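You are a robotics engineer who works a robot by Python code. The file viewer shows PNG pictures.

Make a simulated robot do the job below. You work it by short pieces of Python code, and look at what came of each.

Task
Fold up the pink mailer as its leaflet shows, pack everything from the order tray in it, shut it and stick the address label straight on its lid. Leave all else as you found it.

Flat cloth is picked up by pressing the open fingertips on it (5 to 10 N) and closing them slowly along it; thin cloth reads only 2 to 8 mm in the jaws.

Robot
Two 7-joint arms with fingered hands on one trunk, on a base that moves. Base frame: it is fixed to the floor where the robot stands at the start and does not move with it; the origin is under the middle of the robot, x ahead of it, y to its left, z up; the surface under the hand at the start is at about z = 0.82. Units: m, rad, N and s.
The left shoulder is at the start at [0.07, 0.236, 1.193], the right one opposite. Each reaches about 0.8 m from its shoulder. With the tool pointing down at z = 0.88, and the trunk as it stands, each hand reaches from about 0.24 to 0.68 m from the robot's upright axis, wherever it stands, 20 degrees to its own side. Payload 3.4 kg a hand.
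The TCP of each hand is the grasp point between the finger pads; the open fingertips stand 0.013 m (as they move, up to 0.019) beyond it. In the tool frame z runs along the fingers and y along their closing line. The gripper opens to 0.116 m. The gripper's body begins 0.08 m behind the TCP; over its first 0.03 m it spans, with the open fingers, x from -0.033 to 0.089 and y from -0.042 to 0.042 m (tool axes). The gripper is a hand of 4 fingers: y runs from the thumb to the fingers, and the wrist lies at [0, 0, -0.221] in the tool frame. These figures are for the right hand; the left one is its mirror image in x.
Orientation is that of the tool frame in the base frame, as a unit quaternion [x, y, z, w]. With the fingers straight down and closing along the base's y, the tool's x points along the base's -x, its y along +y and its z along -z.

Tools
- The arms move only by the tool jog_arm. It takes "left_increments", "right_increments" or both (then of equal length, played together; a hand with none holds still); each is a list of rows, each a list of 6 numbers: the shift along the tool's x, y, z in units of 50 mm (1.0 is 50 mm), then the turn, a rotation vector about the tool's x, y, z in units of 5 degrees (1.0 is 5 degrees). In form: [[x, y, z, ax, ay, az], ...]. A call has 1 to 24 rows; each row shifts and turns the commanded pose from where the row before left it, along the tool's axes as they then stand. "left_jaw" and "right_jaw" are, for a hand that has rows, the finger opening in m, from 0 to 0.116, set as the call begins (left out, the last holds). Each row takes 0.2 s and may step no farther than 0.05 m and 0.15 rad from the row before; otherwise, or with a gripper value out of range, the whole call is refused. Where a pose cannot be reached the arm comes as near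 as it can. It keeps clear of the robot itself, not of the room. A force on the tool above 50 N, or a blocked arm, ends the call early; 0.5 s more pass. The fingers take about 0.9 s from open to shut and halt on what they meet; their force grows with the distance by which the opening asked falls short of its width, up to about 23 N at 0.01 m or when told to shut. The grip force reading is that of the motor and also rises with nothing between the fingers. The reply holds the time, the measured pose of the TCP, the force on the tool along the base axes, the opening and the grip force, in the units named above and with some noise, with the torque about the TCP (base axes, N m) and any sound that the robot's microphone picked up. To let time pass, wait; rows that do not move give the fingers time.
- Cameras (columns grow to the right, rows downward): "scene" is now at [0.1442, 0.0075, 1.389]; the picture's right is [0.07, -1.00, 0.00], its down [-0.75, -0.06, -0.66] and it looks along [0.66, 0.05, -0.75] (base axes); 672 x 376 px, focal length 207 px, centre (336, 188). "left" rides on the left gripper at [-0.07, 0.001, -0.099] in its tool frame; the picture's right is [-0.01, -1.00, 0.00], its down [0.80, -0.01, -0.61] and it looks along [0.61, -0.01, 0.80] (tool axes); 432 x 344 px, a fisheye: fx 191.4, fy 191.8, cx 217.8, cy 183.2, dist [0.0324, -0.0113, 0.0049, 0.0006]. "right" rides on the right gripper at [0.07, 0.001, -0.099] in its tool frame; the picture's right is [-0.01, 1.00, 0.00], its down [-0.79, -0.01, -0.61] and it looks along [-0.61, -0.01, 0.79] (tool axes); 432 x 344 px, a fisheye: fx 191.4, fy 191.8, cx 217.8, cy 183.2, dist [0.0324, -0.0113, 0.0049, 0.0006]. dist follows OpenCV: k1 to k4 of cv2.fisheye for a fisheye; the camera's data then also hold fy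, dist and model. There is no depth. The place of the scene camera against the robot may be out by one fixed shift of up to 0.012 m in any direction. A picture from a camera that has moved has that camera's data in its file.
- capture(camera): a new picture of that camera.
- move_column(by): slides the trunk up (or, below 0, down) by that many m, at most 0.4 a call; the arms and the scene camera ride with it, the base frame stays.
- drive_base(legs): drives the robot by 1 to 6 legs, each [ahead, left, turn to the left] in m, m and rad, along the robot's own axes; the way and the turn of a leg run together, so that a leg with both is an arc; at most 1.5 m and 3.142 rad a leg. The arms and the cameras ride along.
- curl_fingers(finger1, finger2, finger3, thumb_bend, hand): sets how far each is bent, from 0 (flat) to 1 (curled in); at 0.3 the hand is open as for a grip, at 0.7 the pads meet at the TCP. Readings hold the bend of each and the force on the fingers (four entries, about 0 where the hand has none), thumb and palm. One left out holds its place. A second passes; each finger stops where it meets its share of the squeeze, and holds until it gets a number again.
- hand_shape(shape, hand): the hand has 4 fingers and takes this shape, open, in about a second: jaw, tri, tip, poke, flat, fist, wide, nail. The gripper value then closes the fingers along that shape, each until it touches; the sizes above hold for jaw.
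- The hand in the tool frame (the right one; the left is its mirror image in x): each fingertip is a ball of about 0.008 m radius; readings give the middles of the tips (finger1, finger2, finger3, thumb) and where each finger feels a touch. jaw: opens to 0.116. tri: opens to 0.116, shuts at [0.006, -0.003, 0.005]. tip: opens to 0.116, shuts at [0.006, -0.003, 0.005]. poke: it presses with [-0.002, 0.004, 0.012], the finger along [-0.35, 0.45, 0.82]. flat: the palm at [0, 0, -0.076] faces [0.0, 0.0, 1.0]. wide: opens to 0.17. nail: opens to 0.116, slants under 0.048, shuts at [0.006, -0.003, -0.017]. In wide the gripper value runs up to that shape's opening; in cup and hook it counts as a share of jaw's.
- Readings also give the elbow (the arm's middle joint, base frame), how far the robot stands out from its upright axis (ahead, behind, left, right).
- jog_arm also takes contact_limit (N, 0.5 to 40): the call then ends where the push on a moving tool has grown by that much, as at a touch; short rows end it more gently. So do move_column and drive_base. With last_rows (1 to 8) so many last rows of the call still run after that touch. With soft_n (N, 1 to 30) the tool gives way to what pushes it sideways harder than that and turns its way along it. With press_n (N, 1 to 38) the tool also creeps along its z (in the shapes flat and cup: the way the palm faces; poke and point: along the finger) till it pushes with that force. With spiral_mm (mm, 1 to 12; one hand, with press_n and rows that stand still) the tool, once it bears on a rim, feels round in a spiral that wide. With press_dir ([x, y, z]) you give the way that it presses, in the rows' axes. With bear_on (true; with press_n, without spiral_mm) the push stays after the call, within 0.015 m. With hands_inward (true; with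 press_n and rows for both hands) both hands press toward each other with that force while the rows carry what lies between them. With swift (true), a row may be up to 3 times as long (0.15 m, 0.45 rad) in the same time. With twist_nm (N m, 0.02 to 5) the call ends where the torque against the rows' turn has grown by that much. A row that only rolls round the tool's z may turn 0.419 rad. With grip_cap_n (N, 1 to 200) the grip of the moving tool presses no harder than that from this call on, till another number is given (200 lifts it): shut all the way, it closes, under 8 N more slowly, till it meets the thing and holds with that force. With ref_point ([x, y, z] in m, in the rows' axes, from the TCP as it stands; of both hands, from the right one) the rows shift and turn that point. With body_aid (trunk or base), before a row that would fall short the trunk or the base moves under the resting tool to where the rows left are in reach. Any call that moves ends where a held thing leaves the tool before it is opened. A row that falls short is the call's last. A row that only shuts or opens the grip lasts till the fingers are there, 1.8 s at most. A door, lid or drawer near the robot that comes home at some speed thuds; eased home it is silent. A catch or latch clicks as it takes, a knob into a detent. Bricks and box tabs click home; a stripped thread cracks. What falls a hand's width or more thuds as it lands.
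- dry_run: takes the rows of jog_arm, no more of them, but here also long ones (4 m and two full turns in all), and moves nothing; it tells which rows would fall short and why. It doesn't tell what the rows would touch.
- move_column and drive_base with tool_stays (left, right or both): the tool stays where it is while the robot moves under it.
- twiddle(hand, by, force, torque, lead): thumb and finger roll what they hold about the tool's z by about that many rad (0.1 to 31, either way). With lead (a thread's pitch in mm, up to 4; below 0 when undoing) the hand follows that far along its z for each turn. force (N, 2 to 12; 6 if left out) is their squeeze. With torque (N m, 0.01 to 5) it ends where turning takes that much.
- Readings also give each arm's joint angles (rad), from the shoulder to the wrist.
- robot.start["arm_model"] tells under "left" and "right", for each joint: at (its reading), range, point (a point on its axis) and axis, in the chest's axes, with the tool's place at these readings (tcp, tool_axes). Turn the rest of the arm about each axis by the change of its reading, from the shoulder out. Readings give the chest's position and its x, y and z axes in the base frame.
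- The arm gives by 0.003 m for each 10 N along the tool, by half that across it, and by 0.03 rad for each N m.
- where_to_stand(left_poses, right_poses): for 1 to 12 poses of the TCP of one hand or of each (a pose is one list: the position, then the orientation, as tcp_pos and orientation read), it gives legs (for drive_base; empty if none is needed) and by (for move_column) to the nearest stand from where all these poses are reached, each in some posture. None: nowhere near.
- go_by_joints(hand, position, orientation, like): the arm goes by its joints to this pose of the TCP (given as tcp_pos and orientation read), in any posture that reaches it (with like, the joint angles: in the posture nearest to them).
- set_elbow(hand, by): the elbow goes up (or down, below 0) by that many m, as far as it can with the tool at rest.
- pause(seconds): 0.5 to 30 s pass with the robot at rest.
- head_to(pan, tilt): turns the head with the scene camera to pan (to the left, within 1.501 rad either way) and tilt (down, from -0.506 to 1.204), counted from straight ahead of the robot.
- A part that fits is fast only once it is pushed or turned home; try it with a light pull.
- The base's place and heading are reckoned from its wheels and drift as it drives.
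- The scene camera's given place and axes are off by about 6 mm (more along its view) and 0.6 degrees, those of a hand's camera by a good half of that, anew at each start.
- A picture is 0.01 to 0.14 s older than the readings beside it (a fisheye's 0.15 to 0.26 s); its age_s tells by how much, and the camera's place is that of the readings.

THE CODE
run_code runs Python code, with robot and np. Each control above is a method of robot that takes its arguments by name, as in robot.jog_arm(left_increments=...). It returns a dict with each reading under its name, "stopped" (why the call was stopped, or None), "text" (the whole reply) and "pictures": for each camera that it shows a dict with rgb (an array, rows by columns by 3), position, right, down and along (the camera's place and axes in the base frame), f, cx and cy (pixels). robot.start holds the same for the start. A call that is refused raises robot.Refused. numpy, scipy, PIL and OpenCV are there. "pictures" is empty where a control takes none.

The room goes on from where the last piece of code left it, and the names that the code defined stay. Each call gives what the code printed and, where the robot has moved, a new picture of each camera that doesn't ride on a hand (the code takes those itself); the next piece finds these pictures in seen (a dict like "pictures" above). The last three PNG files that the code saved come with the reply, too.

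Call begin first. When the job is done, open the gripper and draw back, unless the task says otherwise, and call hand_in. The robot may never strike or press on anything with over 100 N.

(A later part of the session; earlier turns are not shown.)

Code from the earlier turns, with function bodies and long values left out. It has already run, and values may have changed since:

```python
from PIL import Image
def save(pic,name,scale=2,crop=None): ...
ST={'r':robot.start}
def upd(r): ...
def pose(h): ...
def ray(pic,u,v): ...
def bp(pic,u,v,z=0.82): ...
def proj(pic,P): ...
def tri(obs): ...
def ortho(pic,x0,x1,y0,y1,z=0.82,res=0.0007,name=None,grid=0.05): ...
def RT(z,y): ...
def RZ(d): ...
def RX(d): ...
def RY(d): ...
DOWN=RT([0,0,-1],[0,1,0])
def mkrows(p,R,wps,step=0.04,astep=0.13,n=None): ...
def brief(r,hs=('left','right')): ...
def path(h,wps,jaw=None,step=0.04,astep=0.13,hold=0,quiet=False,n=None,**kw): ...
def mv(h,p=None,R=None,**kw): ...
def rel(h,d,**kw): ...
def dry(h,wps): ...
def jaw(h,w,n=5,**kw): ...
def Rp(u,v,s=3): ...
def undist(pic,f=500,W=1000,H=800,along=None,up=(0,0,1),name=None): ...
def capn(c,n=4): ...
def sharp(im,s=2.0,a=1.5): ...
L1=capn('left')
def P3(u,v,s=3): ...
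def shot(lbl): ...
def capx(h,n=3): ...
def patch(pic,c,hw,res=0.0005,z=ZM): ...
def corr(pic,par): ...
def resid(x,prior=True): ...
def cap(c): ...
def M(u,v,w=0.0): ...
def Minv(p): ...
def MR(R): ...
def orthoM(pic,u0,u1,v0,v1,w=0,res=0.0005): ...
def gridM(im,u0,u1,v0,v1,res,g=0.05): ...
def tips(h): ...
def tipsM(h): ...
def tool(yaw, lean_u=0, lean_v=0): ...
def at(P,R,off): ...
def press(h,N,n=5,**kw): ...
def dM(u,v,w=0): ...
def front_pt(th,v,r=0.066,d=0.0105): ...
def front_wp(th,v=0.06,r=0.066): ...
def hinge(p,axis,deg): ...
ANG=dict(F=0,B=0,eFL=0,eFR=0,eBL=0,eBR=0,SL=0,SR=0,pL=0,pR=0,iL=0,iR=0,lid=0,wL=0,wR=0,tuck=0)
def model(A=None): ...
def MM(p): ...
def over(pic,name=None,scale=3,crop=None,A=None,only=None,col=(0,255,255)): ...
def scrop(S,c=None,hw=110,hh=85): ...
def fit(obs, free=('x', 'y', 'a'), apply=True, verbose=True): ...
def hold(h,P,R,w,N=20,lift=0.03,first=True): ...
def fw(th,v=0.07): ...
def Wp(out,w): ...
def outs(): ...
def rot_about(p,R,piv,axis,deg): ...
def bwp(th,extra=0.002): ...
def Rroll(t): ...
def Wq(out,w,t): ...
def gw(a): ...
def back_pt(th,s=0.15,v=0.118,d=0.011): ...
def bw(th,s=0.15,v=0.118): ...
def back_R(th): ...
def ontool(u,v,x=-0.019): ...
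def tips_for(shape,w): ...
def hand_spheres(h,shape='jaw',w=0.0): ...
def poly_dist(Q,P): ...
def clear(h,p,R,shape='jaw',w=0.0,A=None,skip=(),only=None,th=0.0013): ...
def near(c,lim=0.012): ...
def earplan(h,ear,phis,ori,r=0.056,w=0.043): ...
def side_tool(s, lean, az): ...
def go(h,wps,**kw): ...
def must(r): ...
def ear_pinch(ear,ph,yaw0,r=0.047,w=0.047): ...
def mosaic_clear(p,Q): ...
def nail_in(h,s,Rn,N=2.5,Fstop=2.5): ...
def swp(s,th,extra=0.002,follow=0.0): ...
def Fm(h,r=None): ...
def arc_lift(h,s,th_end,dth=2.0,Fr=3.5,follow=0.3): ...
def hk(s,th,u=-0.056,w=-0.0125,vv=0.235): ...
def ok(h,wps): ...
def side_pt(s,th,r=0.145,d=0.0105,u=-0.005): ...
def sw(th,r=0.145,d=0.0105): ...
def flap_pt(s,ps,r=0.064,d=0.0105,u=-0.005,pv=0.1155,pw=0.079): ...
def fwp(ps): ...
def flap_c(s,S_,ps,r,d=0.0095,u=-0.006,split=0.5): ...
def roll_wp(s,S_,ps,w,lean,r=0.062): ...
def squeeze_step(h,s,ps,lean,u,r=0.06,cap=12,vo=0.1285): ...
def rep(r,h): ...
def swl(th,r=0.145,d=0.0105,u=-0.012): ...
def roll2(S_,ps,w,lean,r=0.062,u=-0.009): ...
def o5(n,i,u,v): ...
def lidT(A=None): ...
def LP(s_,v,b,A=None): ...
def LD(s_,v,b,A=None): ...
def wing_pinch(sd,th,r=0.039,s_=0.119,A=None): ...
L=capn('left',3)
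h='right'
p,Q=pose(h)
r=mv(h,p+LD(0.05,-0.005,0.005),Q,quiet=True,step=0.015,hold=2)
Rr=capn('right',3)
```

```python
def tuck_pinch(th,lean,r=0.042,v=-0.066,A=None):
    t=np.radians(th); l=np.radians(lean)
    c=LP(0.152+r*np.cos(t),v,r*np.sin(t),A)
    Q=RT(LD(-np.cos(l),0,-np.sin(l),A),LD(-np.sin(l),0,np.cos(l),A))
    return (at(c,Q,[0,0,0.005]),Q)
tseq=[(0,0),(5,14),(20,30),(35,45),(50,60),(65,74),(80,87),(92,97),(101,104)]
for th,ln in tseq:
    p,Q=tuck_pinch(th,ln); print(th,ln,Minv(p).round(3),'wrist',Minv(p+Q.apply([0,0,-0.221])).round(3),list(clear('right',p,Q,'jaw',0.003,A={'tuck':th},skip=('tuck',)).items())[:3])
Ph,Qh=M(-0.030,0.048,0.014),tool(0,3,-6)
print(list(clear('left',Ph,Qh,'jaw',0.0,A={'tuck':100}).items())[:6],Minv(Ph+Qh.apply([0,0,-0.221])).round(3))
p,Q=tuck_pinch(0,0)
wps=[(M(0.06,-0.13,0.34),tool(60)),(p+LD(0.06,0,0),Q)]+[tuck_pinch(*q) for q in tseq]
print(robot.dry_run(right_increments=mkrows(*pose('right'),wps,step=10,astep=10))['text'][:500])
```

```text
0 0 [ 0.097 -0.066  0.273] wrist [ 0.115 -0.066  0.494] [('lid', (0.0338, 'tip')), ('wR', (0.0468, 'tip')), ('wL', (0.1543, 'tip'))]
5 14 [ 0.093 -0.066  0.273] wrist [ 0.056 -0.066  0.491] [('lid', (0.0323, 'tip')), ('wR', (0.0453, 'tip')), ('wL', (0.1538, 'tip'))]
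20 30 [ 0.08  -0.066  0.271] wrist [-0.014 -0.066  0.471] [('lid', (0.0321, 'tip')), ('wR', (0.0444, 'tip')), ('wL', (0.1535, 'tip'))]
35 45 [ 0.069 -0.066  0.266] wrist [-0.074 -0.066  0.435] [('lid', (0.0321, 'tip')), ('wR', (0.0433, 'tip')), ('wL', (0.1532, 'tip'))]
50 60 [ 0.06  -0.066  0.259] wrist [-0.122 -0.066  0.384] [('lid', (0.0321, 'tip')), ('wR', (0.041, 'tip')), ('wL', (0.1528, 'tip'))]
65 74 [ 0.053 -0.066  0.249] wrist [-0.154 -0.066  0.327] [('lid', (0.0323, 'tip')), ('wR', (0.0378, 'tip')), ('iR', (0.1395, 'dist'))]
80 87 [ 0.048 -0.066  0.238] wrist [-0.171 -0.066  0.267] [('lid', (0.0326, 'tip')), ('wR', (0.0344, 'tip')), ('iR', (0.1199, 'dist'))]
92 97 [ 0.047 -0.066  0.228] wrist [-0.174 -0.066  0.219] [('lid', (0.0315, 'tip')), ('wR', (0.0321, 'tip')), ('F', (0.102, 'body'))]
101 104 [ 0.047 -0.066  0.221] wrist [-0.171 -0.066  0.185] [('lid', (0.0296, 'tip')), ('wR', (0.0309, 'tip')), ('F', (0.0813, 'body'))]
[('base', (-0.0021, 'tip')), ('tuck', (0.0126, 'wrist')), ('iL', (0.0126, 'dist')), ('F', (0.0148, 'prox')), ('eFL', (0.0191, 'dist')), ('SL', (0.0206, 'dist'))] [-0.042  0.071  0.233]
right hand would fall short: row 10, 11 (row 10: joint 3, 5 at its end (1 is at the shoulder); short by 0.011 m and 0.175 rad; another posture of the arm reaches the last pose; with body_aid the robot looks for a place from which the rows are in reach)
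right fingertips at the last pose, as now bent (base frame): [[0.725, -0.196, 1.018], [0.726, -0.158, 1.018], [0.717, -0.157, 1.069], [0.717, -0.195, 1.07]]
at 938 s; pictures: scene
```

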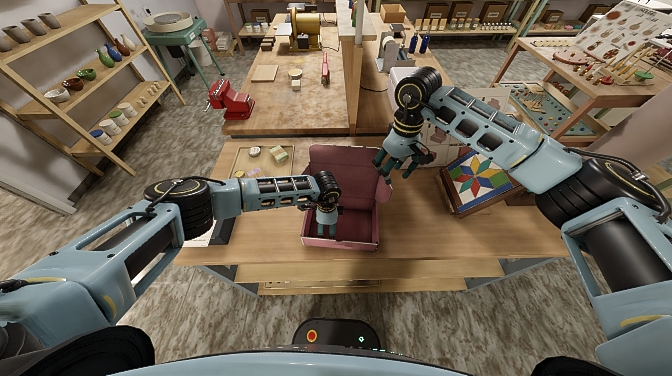

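```python
def tuck_pinch(th,lean,r=0.042,v=-0.062,sl=20,A=None):
    t=np.radians(th); l=np.radians(lean); k=np.radians(sl)
    c=LP(0.152+r*np.cos(t),v,r*np.sin(t),A)
    Q=RT(LD(-np.cos(l)*np.cos(k),np.sin(k),-np.sin(l)*np.cos(k),A),LD(-np.sin(l),0,np.cos(l),A))
    return (at(c,Q,[0,0,0.005]),Q)
for sl in (10,20,30):
    p,Q=tuck_pinch(0,0,sl=sl)
    wps=[(M(0.06,-0.13,0.34),tool(60)),(p+LD(0.06,0,0),Q)]+[tuck_pinch(*q,sl=sl) for q in tseq]
    print(sl,robot.dry_run(right_increments=mkrows(*pose('right'),wps,step=10,astep=10))['text'].split('\n')[0][:300])
    print('   ',min((list(clear('right',*tuck_pinch(*q,sl=sl),'jaw',0.003,A={'tuck':q[0]},skip=('tuck',)).values())[0] for q in tseq)))
```

```text
10 right hand would fall short: row 8, 9, 10, 11 (row 8: joint 3, 5 at its end (1 is at the shoulder); short by 0.004 m and 0.07 rad; another posture of the arm reaches the last pose; with body_aid the robot looks for a place from which the rows are in reach)
    (0.0264, 'tip')
20 right hand would fall short: row 8, 9, 10, 11 (row 8: joint 5 at its end (1 is at the shoulder); short by 0.014 m and 0.279 rad; another posture of the arm reaches the last pose; with body_aid the robot looks for a place from which the rows are in reach)
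    (0.0233, 'tip')
30 every row is in reach
    (0.0204, 'tip')
at 938 s; pictures: scene
```

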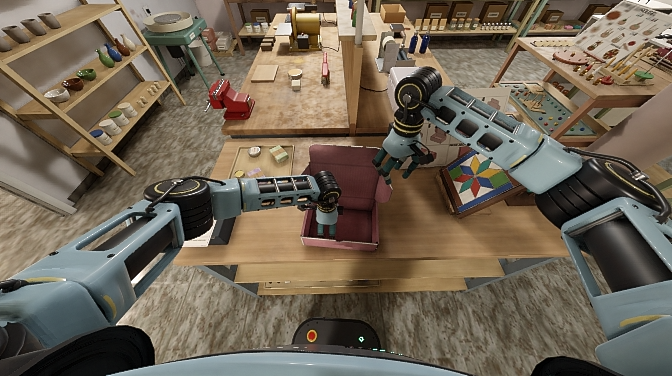

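```python
SL_=35
h='left'
r=mv(h,M(-0.008,0.04,0.105),tool(90),quiet=True)
wps=[(M(-0.045,0.03,0.105),tool(60)),(M(-0.045,0.03,0.105),tool(30)),(M(-0.035,0.045,0.105),Qh),(M(-0.030,0.048,0.05),Qh)]
for p,Q in wps: print(list(clear(h,p,Q,'jaw',0.0).items())[:2])
r=go(h,wps,jaw=0.0,quiet=True); rep(r,h)
r=mv(h,M(-0.030,0.048,0.005),Qh,quiet=True,step=0.006,contact_limit=2)
dd=list(Qh.inv().apply([0,0,-1.]))
r=upd(robot.jog_arm(left_increments=[[0.]*6]*7,press_n=26,press_dir=dd,bear_on=True)); rep(r,h)
h='right'
p,Q=tuck_pinch(0,0,sl=SL_); zt=Q.apply([0,0,1.])
r=go(h,[(M(0.06,-0.14,0.33),tool(60)),(p-zt*0.065,Q)],jaw=0.034,quiet=True,hold=2); rep(r,h)
wps=[tuck_pinch(*q,sl=SL_) for q in tseq]
print(robot.dry_run(right_increments=mkrows(*pose('right'),wps,step=10,astep=10))['text'].split('\n')[0][:300])
Rr=capn('right',3); over(Rr,'r.png',2)
```

```text
[('F', (0.0193, 'tip')), ('wL', (0.0456, 'cam'))]
[('F', (0.0169, 'tip')), ('lid', (0.0533, 'cam'))]
[('F', (0.0236, 'tip')), ('lid', (0.0395, 'cam'))]
[('iL', (0.0126, 'dist')), ('F', (0.0167, 'dist'))]
[-0.0289  0.0471  0.0484] F [-0.7  0.5  1.3] w 0.0 [0.0, 0.0, 0.0, 0.0, 0.1, 0.1] tips v,w [0.0537 0.0503 0.0412 0.0439] [0.0455 0.0431 0.0435 0.0457] 
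t=945.7 STOPPED: stopped in row 8 (left hand): the force on the tool changed by as much as was asked; the commanded pose now lies on the row's line, as far along as the tool got 
 L p=[ 0.6453 -0.0604  0.838 ] z=[ 0.05 -0.11 -0.99] y=[ 0.04  0.99 -0.1 ] F=[ 0.1 -0.3 -1.2] w=0.0000 gf=23.1 ff=[0.1, 0.0, 0.0, 0.1, 0.1, 0.0]
  >> left joints allow a turn about the tool's z of: [2.793, -3.84]
  >> stopped in row 8 (left hand): the force on the tool changed by as much as was asked; the commanded pose now lies on the row's line, as far along as the tool got
[-0.0286  0.0478  0.0156] F [-0.   3.6 25. ] w 0.0 [0.0, 0.1, 0.1, 0.1, 0.1, 0.0] tips v,w [0.0544 0.0507 0.0418 0.0447] [0.0127 0.0108 0.0107 0.0129] 
[ 0.0999 -0.1032  0.3233] F [-0.9  0.1 -0.4] w 0.0332 [0.0, 0.1, 0.0, 0.1, 0.0, 0.1] tips v,w [-0.1169 -0.0849 -0.0851 -0.1157] [0.3114 0.3333 0.3291 0.3064] 
every row is in reach
at 950 s; pictures: scene, r.png
```

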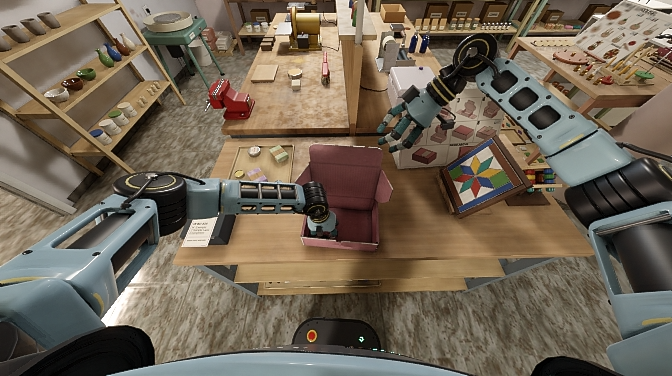

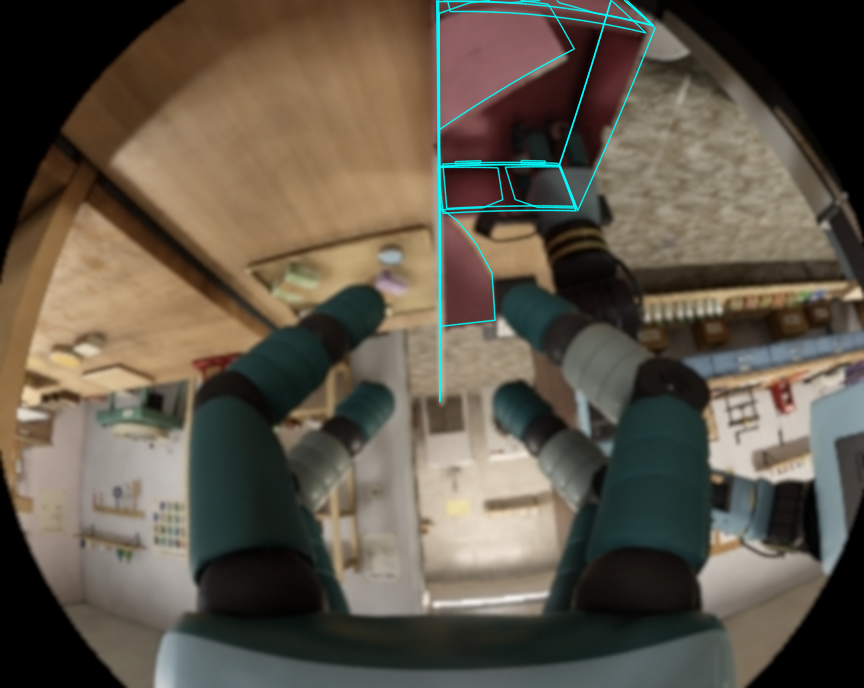

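```python
h='right'
r=go(h,[tuck_pinch(0,0,sl=SL_)],quiet=True,step=0.008,contact_limit=3); rep(r,h)
assert not r['stopped']
r=jaw(h,0.0,n=6,grip_cap_n=18)
tseq=[(8,14),(22,28),(37,43),(52,58),(66,72),(80,85),(92,96),(100,103)]
for q in tseq:
    r=go(h,[tuck_pinch(*q,sl=SL_)],n=4,hold=2,quiet=True); print(q,r[h+'_moment'],end=' '); rep(r,h)
    ANG['tuck']=q[0]
    assert np.linalg.norm(Fm(h))<20
Rr=capn('right',2); over(Rr,'r.png',2); S=capn('scene',2); over(S,'s.png',5,(250,100,420,270)); print(r['right_joint angles'],r['right_elbow'])
```

```text
[ 0.0989 -0.0641  0.2726] F [-0.7 -0.2  0. ] w 0.0332 [0.0, 0.1, 0.0, 0.0, 0.0, 0.0] tips v,w [-0.0777 -0.0457 -0.0461 -0.0768] [0.2607 0.2826 0.2783 0.2557] 
t=956.0 
 R p=[ 0.77   -0.1782  1.0933] z=[-0.05  0.57 -0.82] y=[-1.    0.04  0.08] F=[ 0.2  1.8 -0.3] w=0.0025 gf=18.2 ff=[14.2, 14.6, 12.3, 0.0, 16.9, 0.1]
  >> right joints allow a turn about the tool's z of: [2.269, -3.665]
(8, 14) [-0.01, 0.19, -0.13] [ 0.0891 -0.0643  0.2738] F [-1.1  1.8 -0.1] w 0.0034 [18.9, 12.4, 16.0, 0.1, 14.0, 0.1] tips v,w [-0.0782 -0.0468 -0.0477 -0.0783] [0.26   0.2812 0.2842 0.2613] 
(22, 28) [0.05, 0.27, -0.25] [ 0.0806 -0.0649  0.2716] F [-1.3  2.8  2.5] w 0.0034 [20.6, 10.3, 17.6, 0.0, 12.3, 0.1] tips v,w [-0.0787 -0.0484 -0.048  -0.0777] [0.2563 0.2779 0.2821 0.2614] 
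(37, 43) [0.05, 0.19, -0.18] [ 0.0683 -0.0636  0.2671] F [-1.6  1.3  6.4] w 0.0024 [18.9, 11.0, 17.7, 0.0, 14.1, 0.0] tips v,w [-0.0775 -0.0477 -0.0472 -0.0764] [0.2513 0.2711 0.278  0.2594] 
(52, 58) [0.04, 0.05, -0.08] [ 0.059  -0.0655  0.2578] F [-1.5  4.1  6.5] w 0.003 [15.7, 12.5, 16.3, 0.1, 15.7, 0.0] tips v,w [-0.0794 -0.0476 -0.0493 -0.0774] [0.2426 0.258  0.2698 0.254 ] 
(66, 72) [0.04, 0.01, 0.01] [ 0.0531 -0.0645  0.2474] F [-0.2  3.4  5.7] w 0.003 [14.6, 12.6, 16.0, 0.1, 15.7, 0.0] tips v,w [-0.0788 -0.0467 -0.0483 -0.0784] [0.2347 0.2452 0.2583 0.2471] 
(80, 85) [0.03, 0.01, 0.02] [ 0.0482 -0.0644  0.2363] F [-0.7  4.8  4.1] w 0.003 [14.6, 12.4, 15.3, 0.0, 15.6, 0.0] tips v,w [-0.0786 -0.0469 -0.0482 -0.0783] [0.2259 0.2311 0.2458 0.2391] 
(92, 96) [0.04, 0.07, 0.01] [ 0.0475 -0.0651  0.2274] F [-1.6  4.2  1.8] w 0.003 [15.7, 12.0, 15.6, 0.0, 14.3, 0.0] tips v,w [-0.0793 -0.0477 -0.049  -0.0791] [0.2193 0.2204 0.2352 0.2326] 
(100, 103) [0.04, 0.09, 0.0] [ 0.0497 -0.0656  0.2222] F [-0.9  4.7  2.4] w 0.0034 [15.8, 13.0, 16.3, 0.0, 14.2, 0.0] tips v,w [-0.079  -0.0482 -0.0484 -0.0781] [0.2155 0.2142 0.227  0.229 ] 
[-0.134, 0.482, -0.525, 1.881, -2.704, -0.183, -0.185] [0.2821, -0.458, 1.0599]
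at 968 s; pictures: scene, r.png, s.png
```

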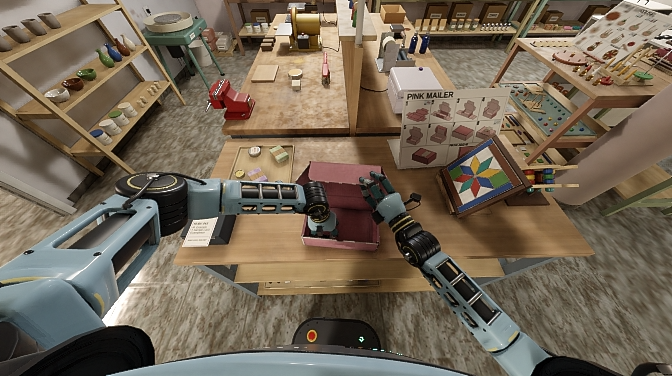

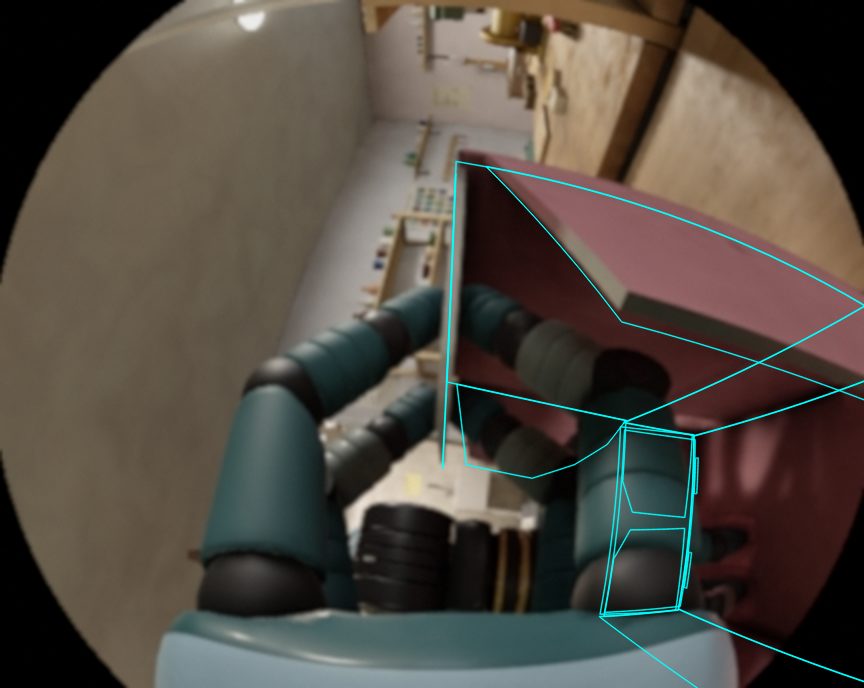

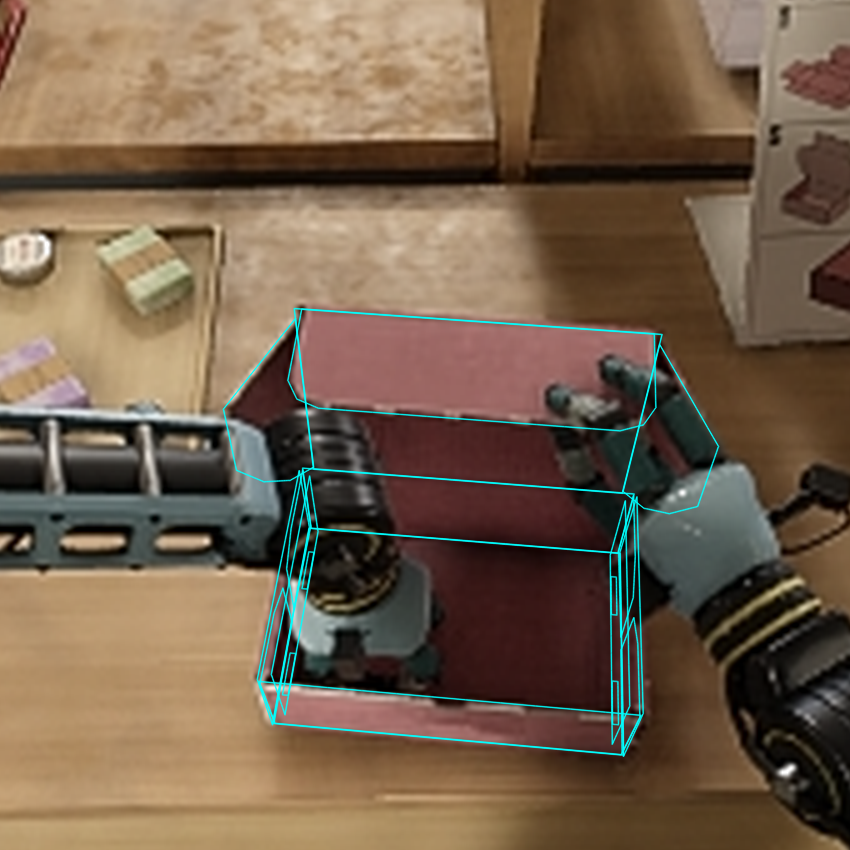

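```python
h='right'
for q in ((88,89),(76,76),(66,66)):
    r=go(h,[tuck_pinch(*q,sl=SL_)],n=4,hold=2,quiet=True); print(q,r[h+'_moment'],end=' '); rep(r,h)
r=jaw(h,0.036,n=5,grip_cap_n=200)
p,Q=pose(h); r=go(h,[(p-Q.apply([0,0,0.065]),Q)],quiet=True,step=0.015,hold=2); rep(r,h)
ANG['tuck']=65
Rr=capn('right',3); over(Rr,'r.png',3); S=capn('scene',2); over(S,'s.png',5,(250,100,420,270))
```

```text
(88, 89) [-0.03, 0.02, 0.02] [ 0.0481 -0.0646  0.2311] F [-0.2  2.7  2. ] w 0.0028 [14.1, 14.0, 15.2, 0.0, 14.5, 0.1] tips v,w [-0.0785 -0.047  -0.0485 -0.0783] [0.2215 0.2243 0.2378 0.2346] 
(76, 76) [-0.06, -0.04, -0.01] [ 0.0497 -0.0657  0.2399] F [0.4 2.4 2.6] w 0.0029 [13.6, 14.5, 13.6, 0.1, 16.8, 0.0] tips v,w [-0.0796 -0.0476 -0.0497 -0.0794] [0.2278 0.2346 0.2476 0.24  ] 
(66, 66) [-0.03, -0.01, 0.03] [ 0.0517 -0.0652  0.248 ] F [-0.1  0.2  0.6] w 0.0029 [14.4, 15.1, 14.3, 0.0, 15.7, 0.0] tips v,w [-0.0791 -0.0471 -0.0492 -0.079 ] [0.2342 0.2447 0.2571 0.2453] 
t=973.6 
 R p=[ 0.7226 -0.1764  1.0696] z=[ 0.74  0.55 -0.39] y=[-0.48  0.02 -0.88] F=[ 0.5  0.3 -0.1] w=0.0352 gf=0.0 ff=[0.1, 0.0, 0.0, 0.1, 0.1, 0.0]
  >> right joints allow a turn about the tool's z of: [0.698, -3.84]
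[ 0.006  -0.1032  0.2734] F [-0.1  0.4  0.5] w 0.0352 [0.0, 0.0, 0.1, 0.0, 0.1, 0.0] tips v,w [-0.1164 -0.0853 -0.0848 -0.1164] [0.2443 0.2541 0.2995 0.2885]
at 975 s; pictures: scene, r.png, s.png
```

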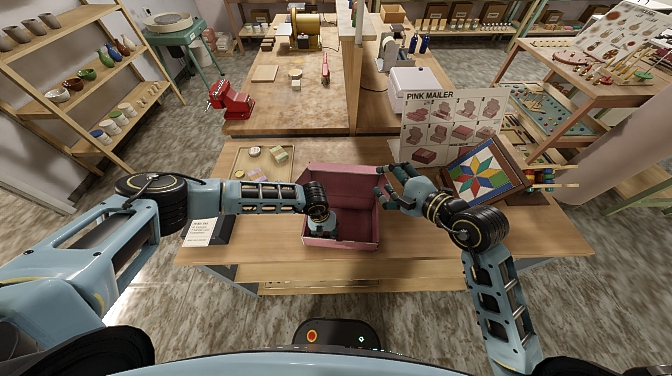

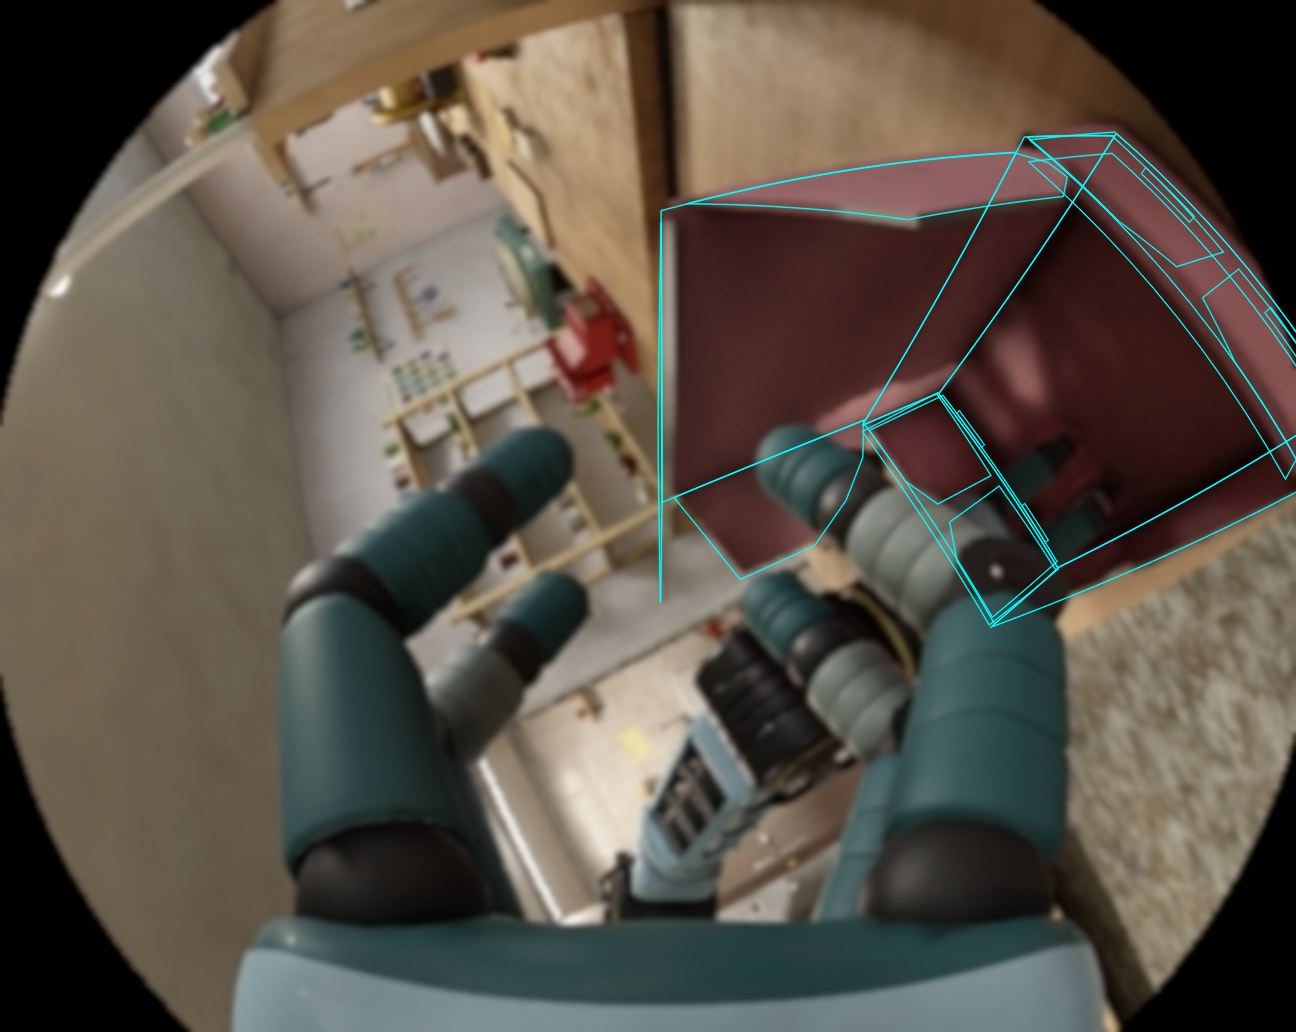

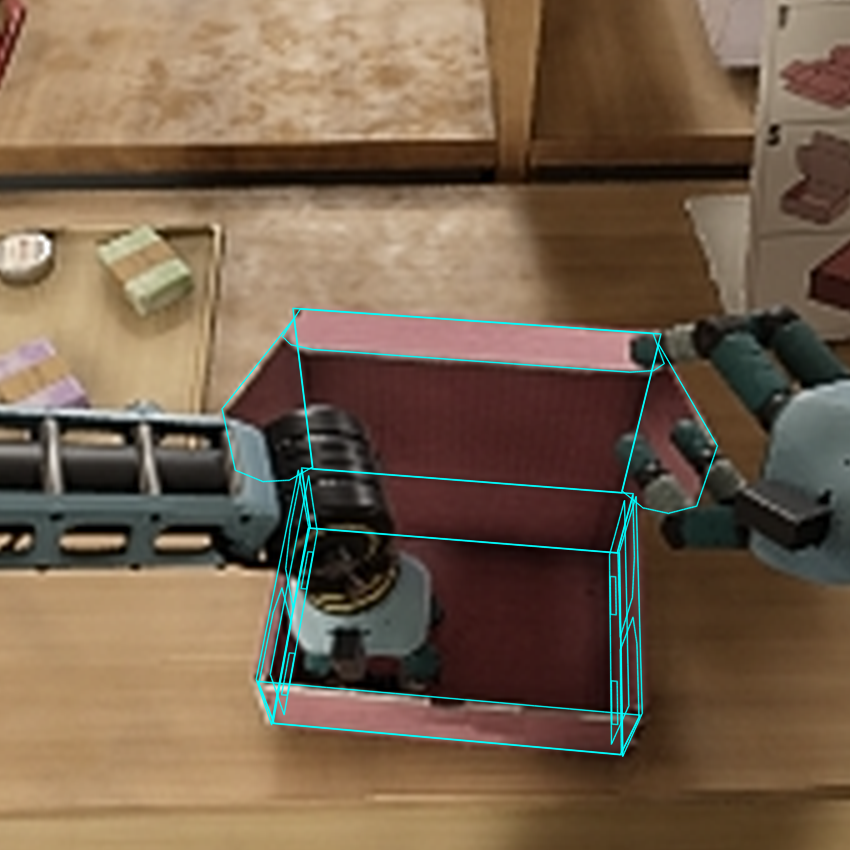

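```python
r=go('right',[(M(-0.04,-0.17,0.26),tuck_pinch(50,50,sl=25)[1]),(np.array([0.58,-0.36,1.06]),RZ(90)*DOWN)],quiet=True); rep(r,'right')
h='left'
r=mv(h,M(-0.032,0.048,0.105),Qh,quiet=True)
r=go(h,[(M(-0.085,0.05,0.13),tool(0,5,0)),(M(-0.10,0.14,0.17),tool(10,5,0)),(np.array([0.62,0.17,1.04]),RY(-10)*RZ(0)*DOWN),(np.array([0.78,0.22,1.04]),RY(-22)*RZ(0)*DOWN)],quiet=True); rep(r,h)
r=jaw(h,0.116,n=6)
L1=capn('left',4); save(L1,'l.png',3); S=capn('scene',4); save(S,'s.png',8,(210,130,310,210))
```

```text
Traceback (most recent call last):
  File "code122", line 1, in <module>
    r=go('right',[(M(-0.04,-0.17,0.26),tuck_pinch(50,50,sl=25)[1]),(np.array([0.58,-0.36,1.06]),RZ(90)*DOWN)],quiet=True); rep(r,'right')
  File "code46", line 10, in go
    if 'every row is in reach' not in t: raise RuntimeError(t[:500])
                                         ^^^^^^^^^^^^^^^^^^^^^^^^^^^
RuntimeError: right hand would fall short: row 3, 4, 5 (row 3: joint 4 at its end (1 is at the shoulder); short by 0.015 m and 0.052 rad; another posture of the arm reaches the last pose; with body_aid the robot looks for a place from which the rows are in reach)
right fingertips at the last pose, as now bent (base frame): [[0.554, -0.378, 1.056], [0.554, -0.34, 1.056], [0.606, -0.34, 1.055], [0.606, -0.378, 1.055]]
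at 975 s; pictures: scene
```

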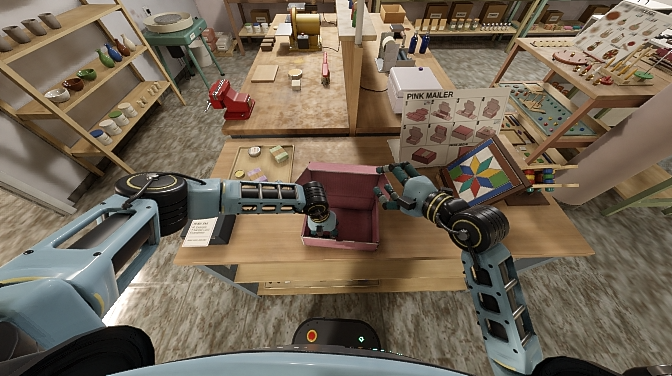

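```python
r=go('right',[(M(-0.01,-0.20,0.28),tuck_pinch(30,30,sl=15)[1]),(np.array([0.62,-0.40,1.12]),RZ(90)*DOWN),(np.array([0.55,-0.52,1.13]),RZ(90)*DOWN),(np.array([0.48,-0.56,1.13]),RZ(90)*DOWN)],quiet=True); rep(r,'right')
h='left'
r=mv(h,M(-0.032,0.048,0.105),Qh,quiet=True)
r=go(h,[(M(-0.085,0.05,0.13),tool(0,5,0)),(M(-0.09,0.14,0.17),tool(10,5,0)),(np.array([0.62,0.17,1.04]),RY(-10)*RZ(0)*DOWN),(np.array([0.78,0.22,1.04]),RY(-22)*RZ(0)*DOWN)],quiet=True); rep(r,h)
r=jaw(h,0.116,n=6)
L1=capn('left',4); save(L1,'l.png',3); S=capn('scene',4); save(S,'s.png',8,(210,130,310,210))
```

```text
[-0.1775 -0.4585  0.3093] F [ 0.  -0.6  0. ] w 0.0348 [0.0, 0.1, 0.0, 0.0, 0.0, 0.0] tips v,w [-0.478  -0.4403 -0.4387 -0.4771] [0.3057 0.3053 0.3041 0.3043] 
[0.0956 0.331  0.2185] F [ 0.2  0.8 -0.8] w 0.0 [0.1, 0.1, 0.0, 0.1, 0.0, 0.0] tips v,w [0.3385 0.333  0.3251 0.3288] [0.2227 0.2079 0.2071 0.2218] 
t=987.6 
 L p=[0.7799 0.2192 1.0404] z=[ 0.37 -0.   -0.93] y=[ 0.  1. -0.] F=[-0.4  0.7  0.7] w=0.1158 gf=0.0 ff=[0.0, 0.0, 0.1, 0.1, 0.0, 0.1]
  >> left joints allow a turn about the tool's z of: [2.094, -3.84]
at 988 s; pictures: scene, l.png, s.png
```

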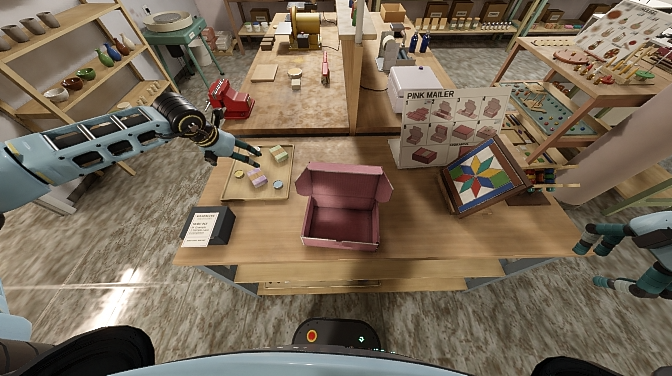

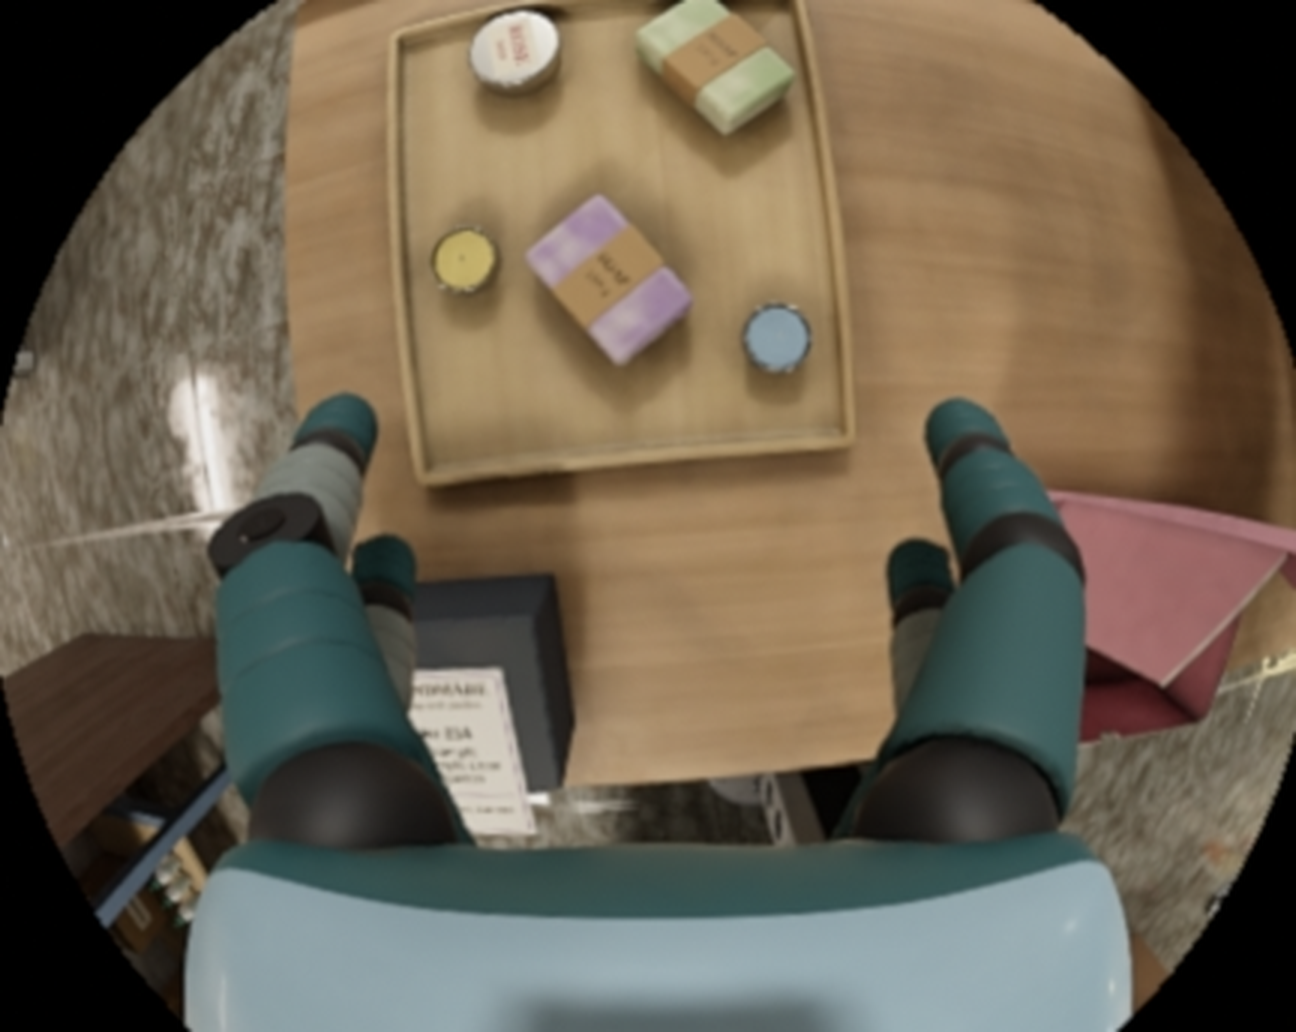

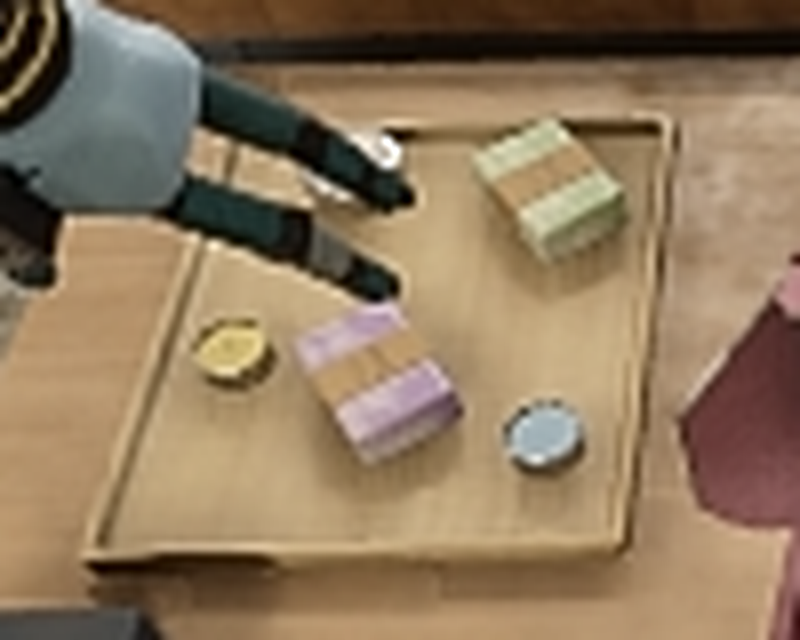

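```python
def px(u,v,s,ox=0,oy=0): return ((u+0.5)/s-0.5+ox,(v+0.5)/s-0.5+oy)
def tri2(*obs):
    A=np.zeros((3,3));b=np.zeros(3);D=[]
    for pic,(u,v) in obs:
        d=ray(pic,u,v); d=d/np.linalg.norm(d); Pm=np.eye(3)-np.outer(d,d); A+=Pm; b+=Pm@pic['position']; D.append((Pm,pic['position']))
    p=np.linalg.solve(A,b); return p,max(np.linalg.norm(Pm@(p-c)) for Pm,c in D)
pts={'blue':((777,337),(544,432)),'yellow':((464,259),(233,347)),'pur_L':((526,256),(296,347)),'pur_far':((600,195),(392,303)),'pur_R':((693,298),(455,392)),'pur_near':((619,364),(362,445)),
 'gr_L':((636,38),(474,160)),'gr_R':((795,72),(624,192)),'gr_near':((724,117),(541,232)),'tray_NL':((423,483),(86,554)),'tray_NR':((853,443),(626,545))}
for k,(a,b) in pts.items():
    p,e=tri2((L1,px(*a,3)),(S,px(*b,8,210,130))); print(k,p.round(4),round(e,4))
```

```text
blue [0.8363 0.1486 0.8383] 0.0003
yellow [0.8827 0.3221 0.8369] 0.0005
pur_L [0.88   0.2855 0.8428] 0.0
pur_far [0.9144 0.2459 0.8402] 0.0001
pur_R [0.8548 0.196  0.8442] 0.0003
pur_near [0.8194 0.2343 0.8436] 0.0007
gr_L [1.0169 0.227  0.8442] 0.0011
gr_R [0.9969 0.1377 0.8455] 0.0001
gr_near [0.964  0.1778 0.8442] 0.0016
tray_NL [0.7548 0.351  0.8356] 0.0007
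tray_NR [0.7781 0.0982 0.8289] 0.0004
at 988 s; pictures: none, as the robot has not moved
```

```python
print(robot.start.get('stands out'))
print('tin',bp(L1,*px(515,50,3),0.843).round(4))
r=upd(robot.head_to(pan=0.1,tilt=1.2)); S=capn('scene',3); Rr=capn('right',3)
save(S,'s.png',2); save(Rr,'r.png',2); print(Rr['position'],S['position'])
```

```text
[0.606, 0.263, 0.521, 0.384]
tin [1.0125 0.2969 0.843 ]
[ 0.4813 -0.6335  1.2244] [ 0.3364 -0.1061  1.4799]
at 989 s; pictures: scene, s.png, r.png
```

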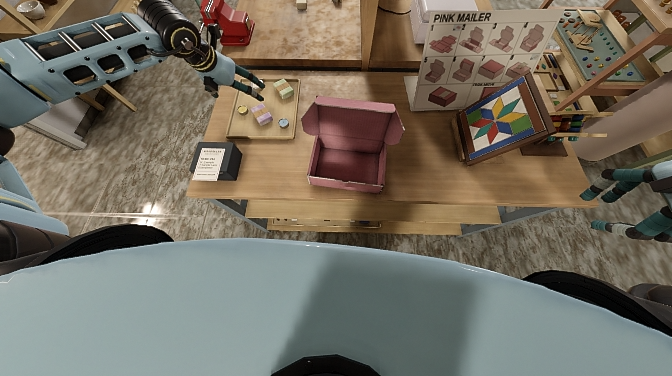

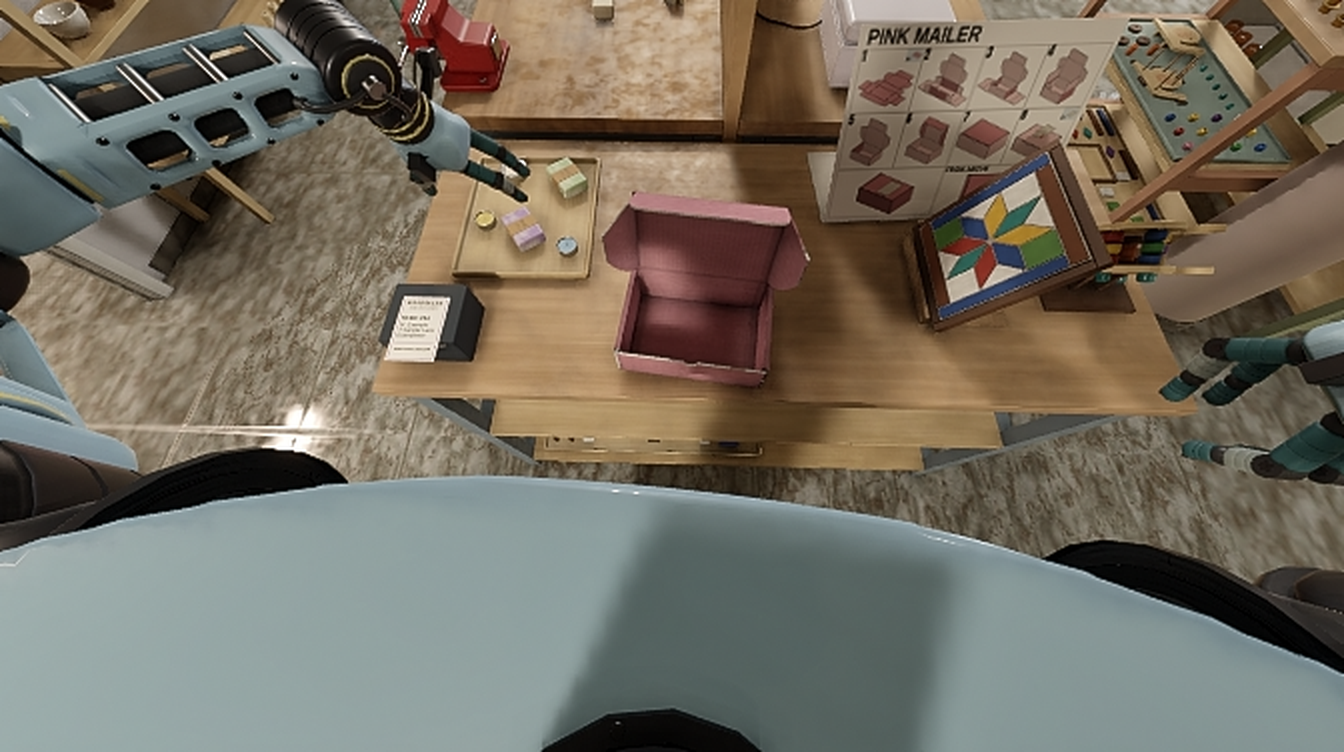

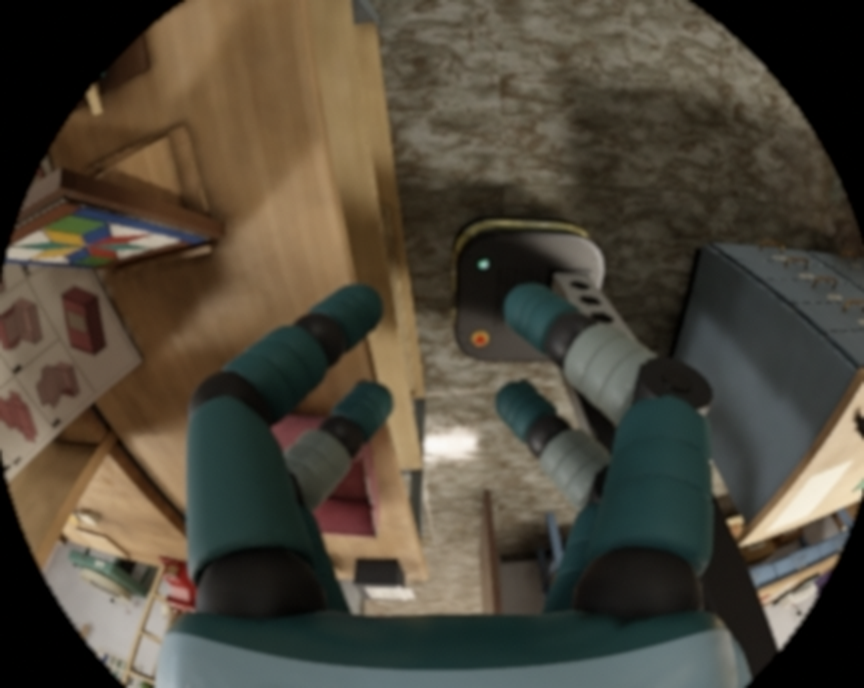

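```python
im=ortho(Rr,-0.15,0.75,-0.55,0.45,z=0.15,res=0.001,grid=0.1); Image.fromarray(np.clip(im*1.5,0,255).astype(np.uint8)).save('o.png')
# lower shelf's front edge from two views
for z in (0.1,0.15,0.2,0.25,0.3):
    a=bp(Rr,*px(410,280,2),z); b1=bp(S,*px(600,463,2),z); b2=bp(S,*px(880,470,2),z)
    print(z,a.round(3),b1.round(3),b2.round(3))
```

```text
0.1 [ 0.576 -0.122  0.1  ] [0.543 0.156 0.1  ] [ 0.618 -0.766  0.1  ]
0.15 [ 0.571 -0.145  0.15 ] [0.536 0.146 0.15 ] [ 0.608 -0.742  0.15 ]
0.2 [ 0.567 -0.167  0.2  ] [0.528 0.137 0.2  ] [ 0.597 -0.718  0.2  ]
0.25 [ 0.563 -0.19   0.25 ] [0.521 0.127 0.25 ] [ 0.587 -0.694  0.25 ]
0.3 [ 0.559 -0.213  0.3  ] [0.513 0.118 0.3  ] [ 0.577 -0.67   0.3  ]
at 989 s; pictures: o.png
```

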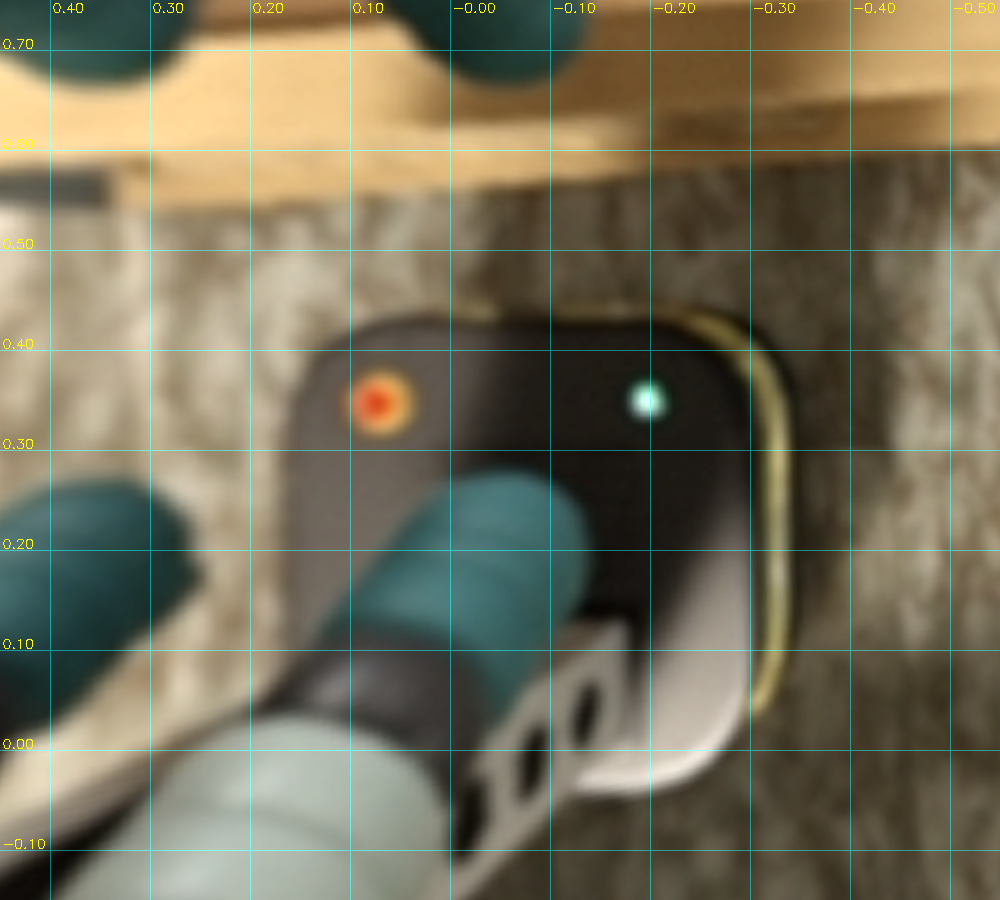

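```python
print('cabinet foot',bp(Rr,*px(700,247,2),0.0).round(2),bp(Rr,*px(676,355,2),0.0).round(2),'top',bp(Rr,*px(860,372,2),0.85).round(2),bp(Rr,*px(745,540,2),0.85).round(2))
print(ST['r']['right_elbow'],ST['r']['left_elbow'],ST['r']['stands out'])
r=rel('left',[0.01,0.01,0.0],quiet=True)
r=upd(robot.drive_base(legs=[[0.022,0.113,0]],tool_stays='left')); brief(r,('left',)); print(r['robot x, y, heading'])
r=upd(robot.drive_base(legs=[[0,0,-0.61]],tool_stays='left')); brief(r); print(r['robot x, y, heading'],r['chest position'],r['right_elbow'],r['left_elbow'])
r=upd(robot.head_to(pan=0.72,tilt=1.0)); S=capn('scene',3); over(S,'s.png',2)
```

```text
cabinet foot [-0.51 -0.26  0.  ] [-0.57  0.24  0.  ] top [-0.39 -0.33  0.85] [-0.49  0.35  0.85]
[0.1869, -0.5649, 1.4357] [0.4302, 0.3655, 1.2944] [0.602, 0.263, 0.538, 0.544]
t=992.8 
 L p=[0.7907 0.2285 1.0402] z=[ 0.37 -0.01 -0.93] y=[ 0.01  1.   -0.  ] F=[-0.5 -0.5 -0.4] w=0.1158 gf=0.1 ff=[0.0, 0.1, 0.0, 0.0, 0.1, 0.0]
[0.2464, 0.0044, -0.007]
t=998.3 
 L p=[0.7902 0.2294 1.0395] z=[ 0.37 -0.01 -0.93] y=[ 0.01  1.   -0.01] F=[ 0.1  0.3 -0.3] w=0.1158 gf=0.0 ff=[0.1, 0.1, 0.1, 0.0, 0.0, 0.0]
 R p=[ 0.198  -0.5126  1.1299] z=[ 0.  0. -1.] y=[-0.82  0.58  0.  ] F=[0.8 0.2 0.7] w=0.0348 gf=0.0 ff=[0.0, 0.0, 0.0, 0.0, 0.0, 0.0]
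[0.2382, 0.0049, -0.62] [0.244, 0.0033, 1.3077] [-0.0476, -0.3504, 1.4336] [0.4921, 0.4284, 1.3251]
at 1000 s; pictures: scene, s.png
```

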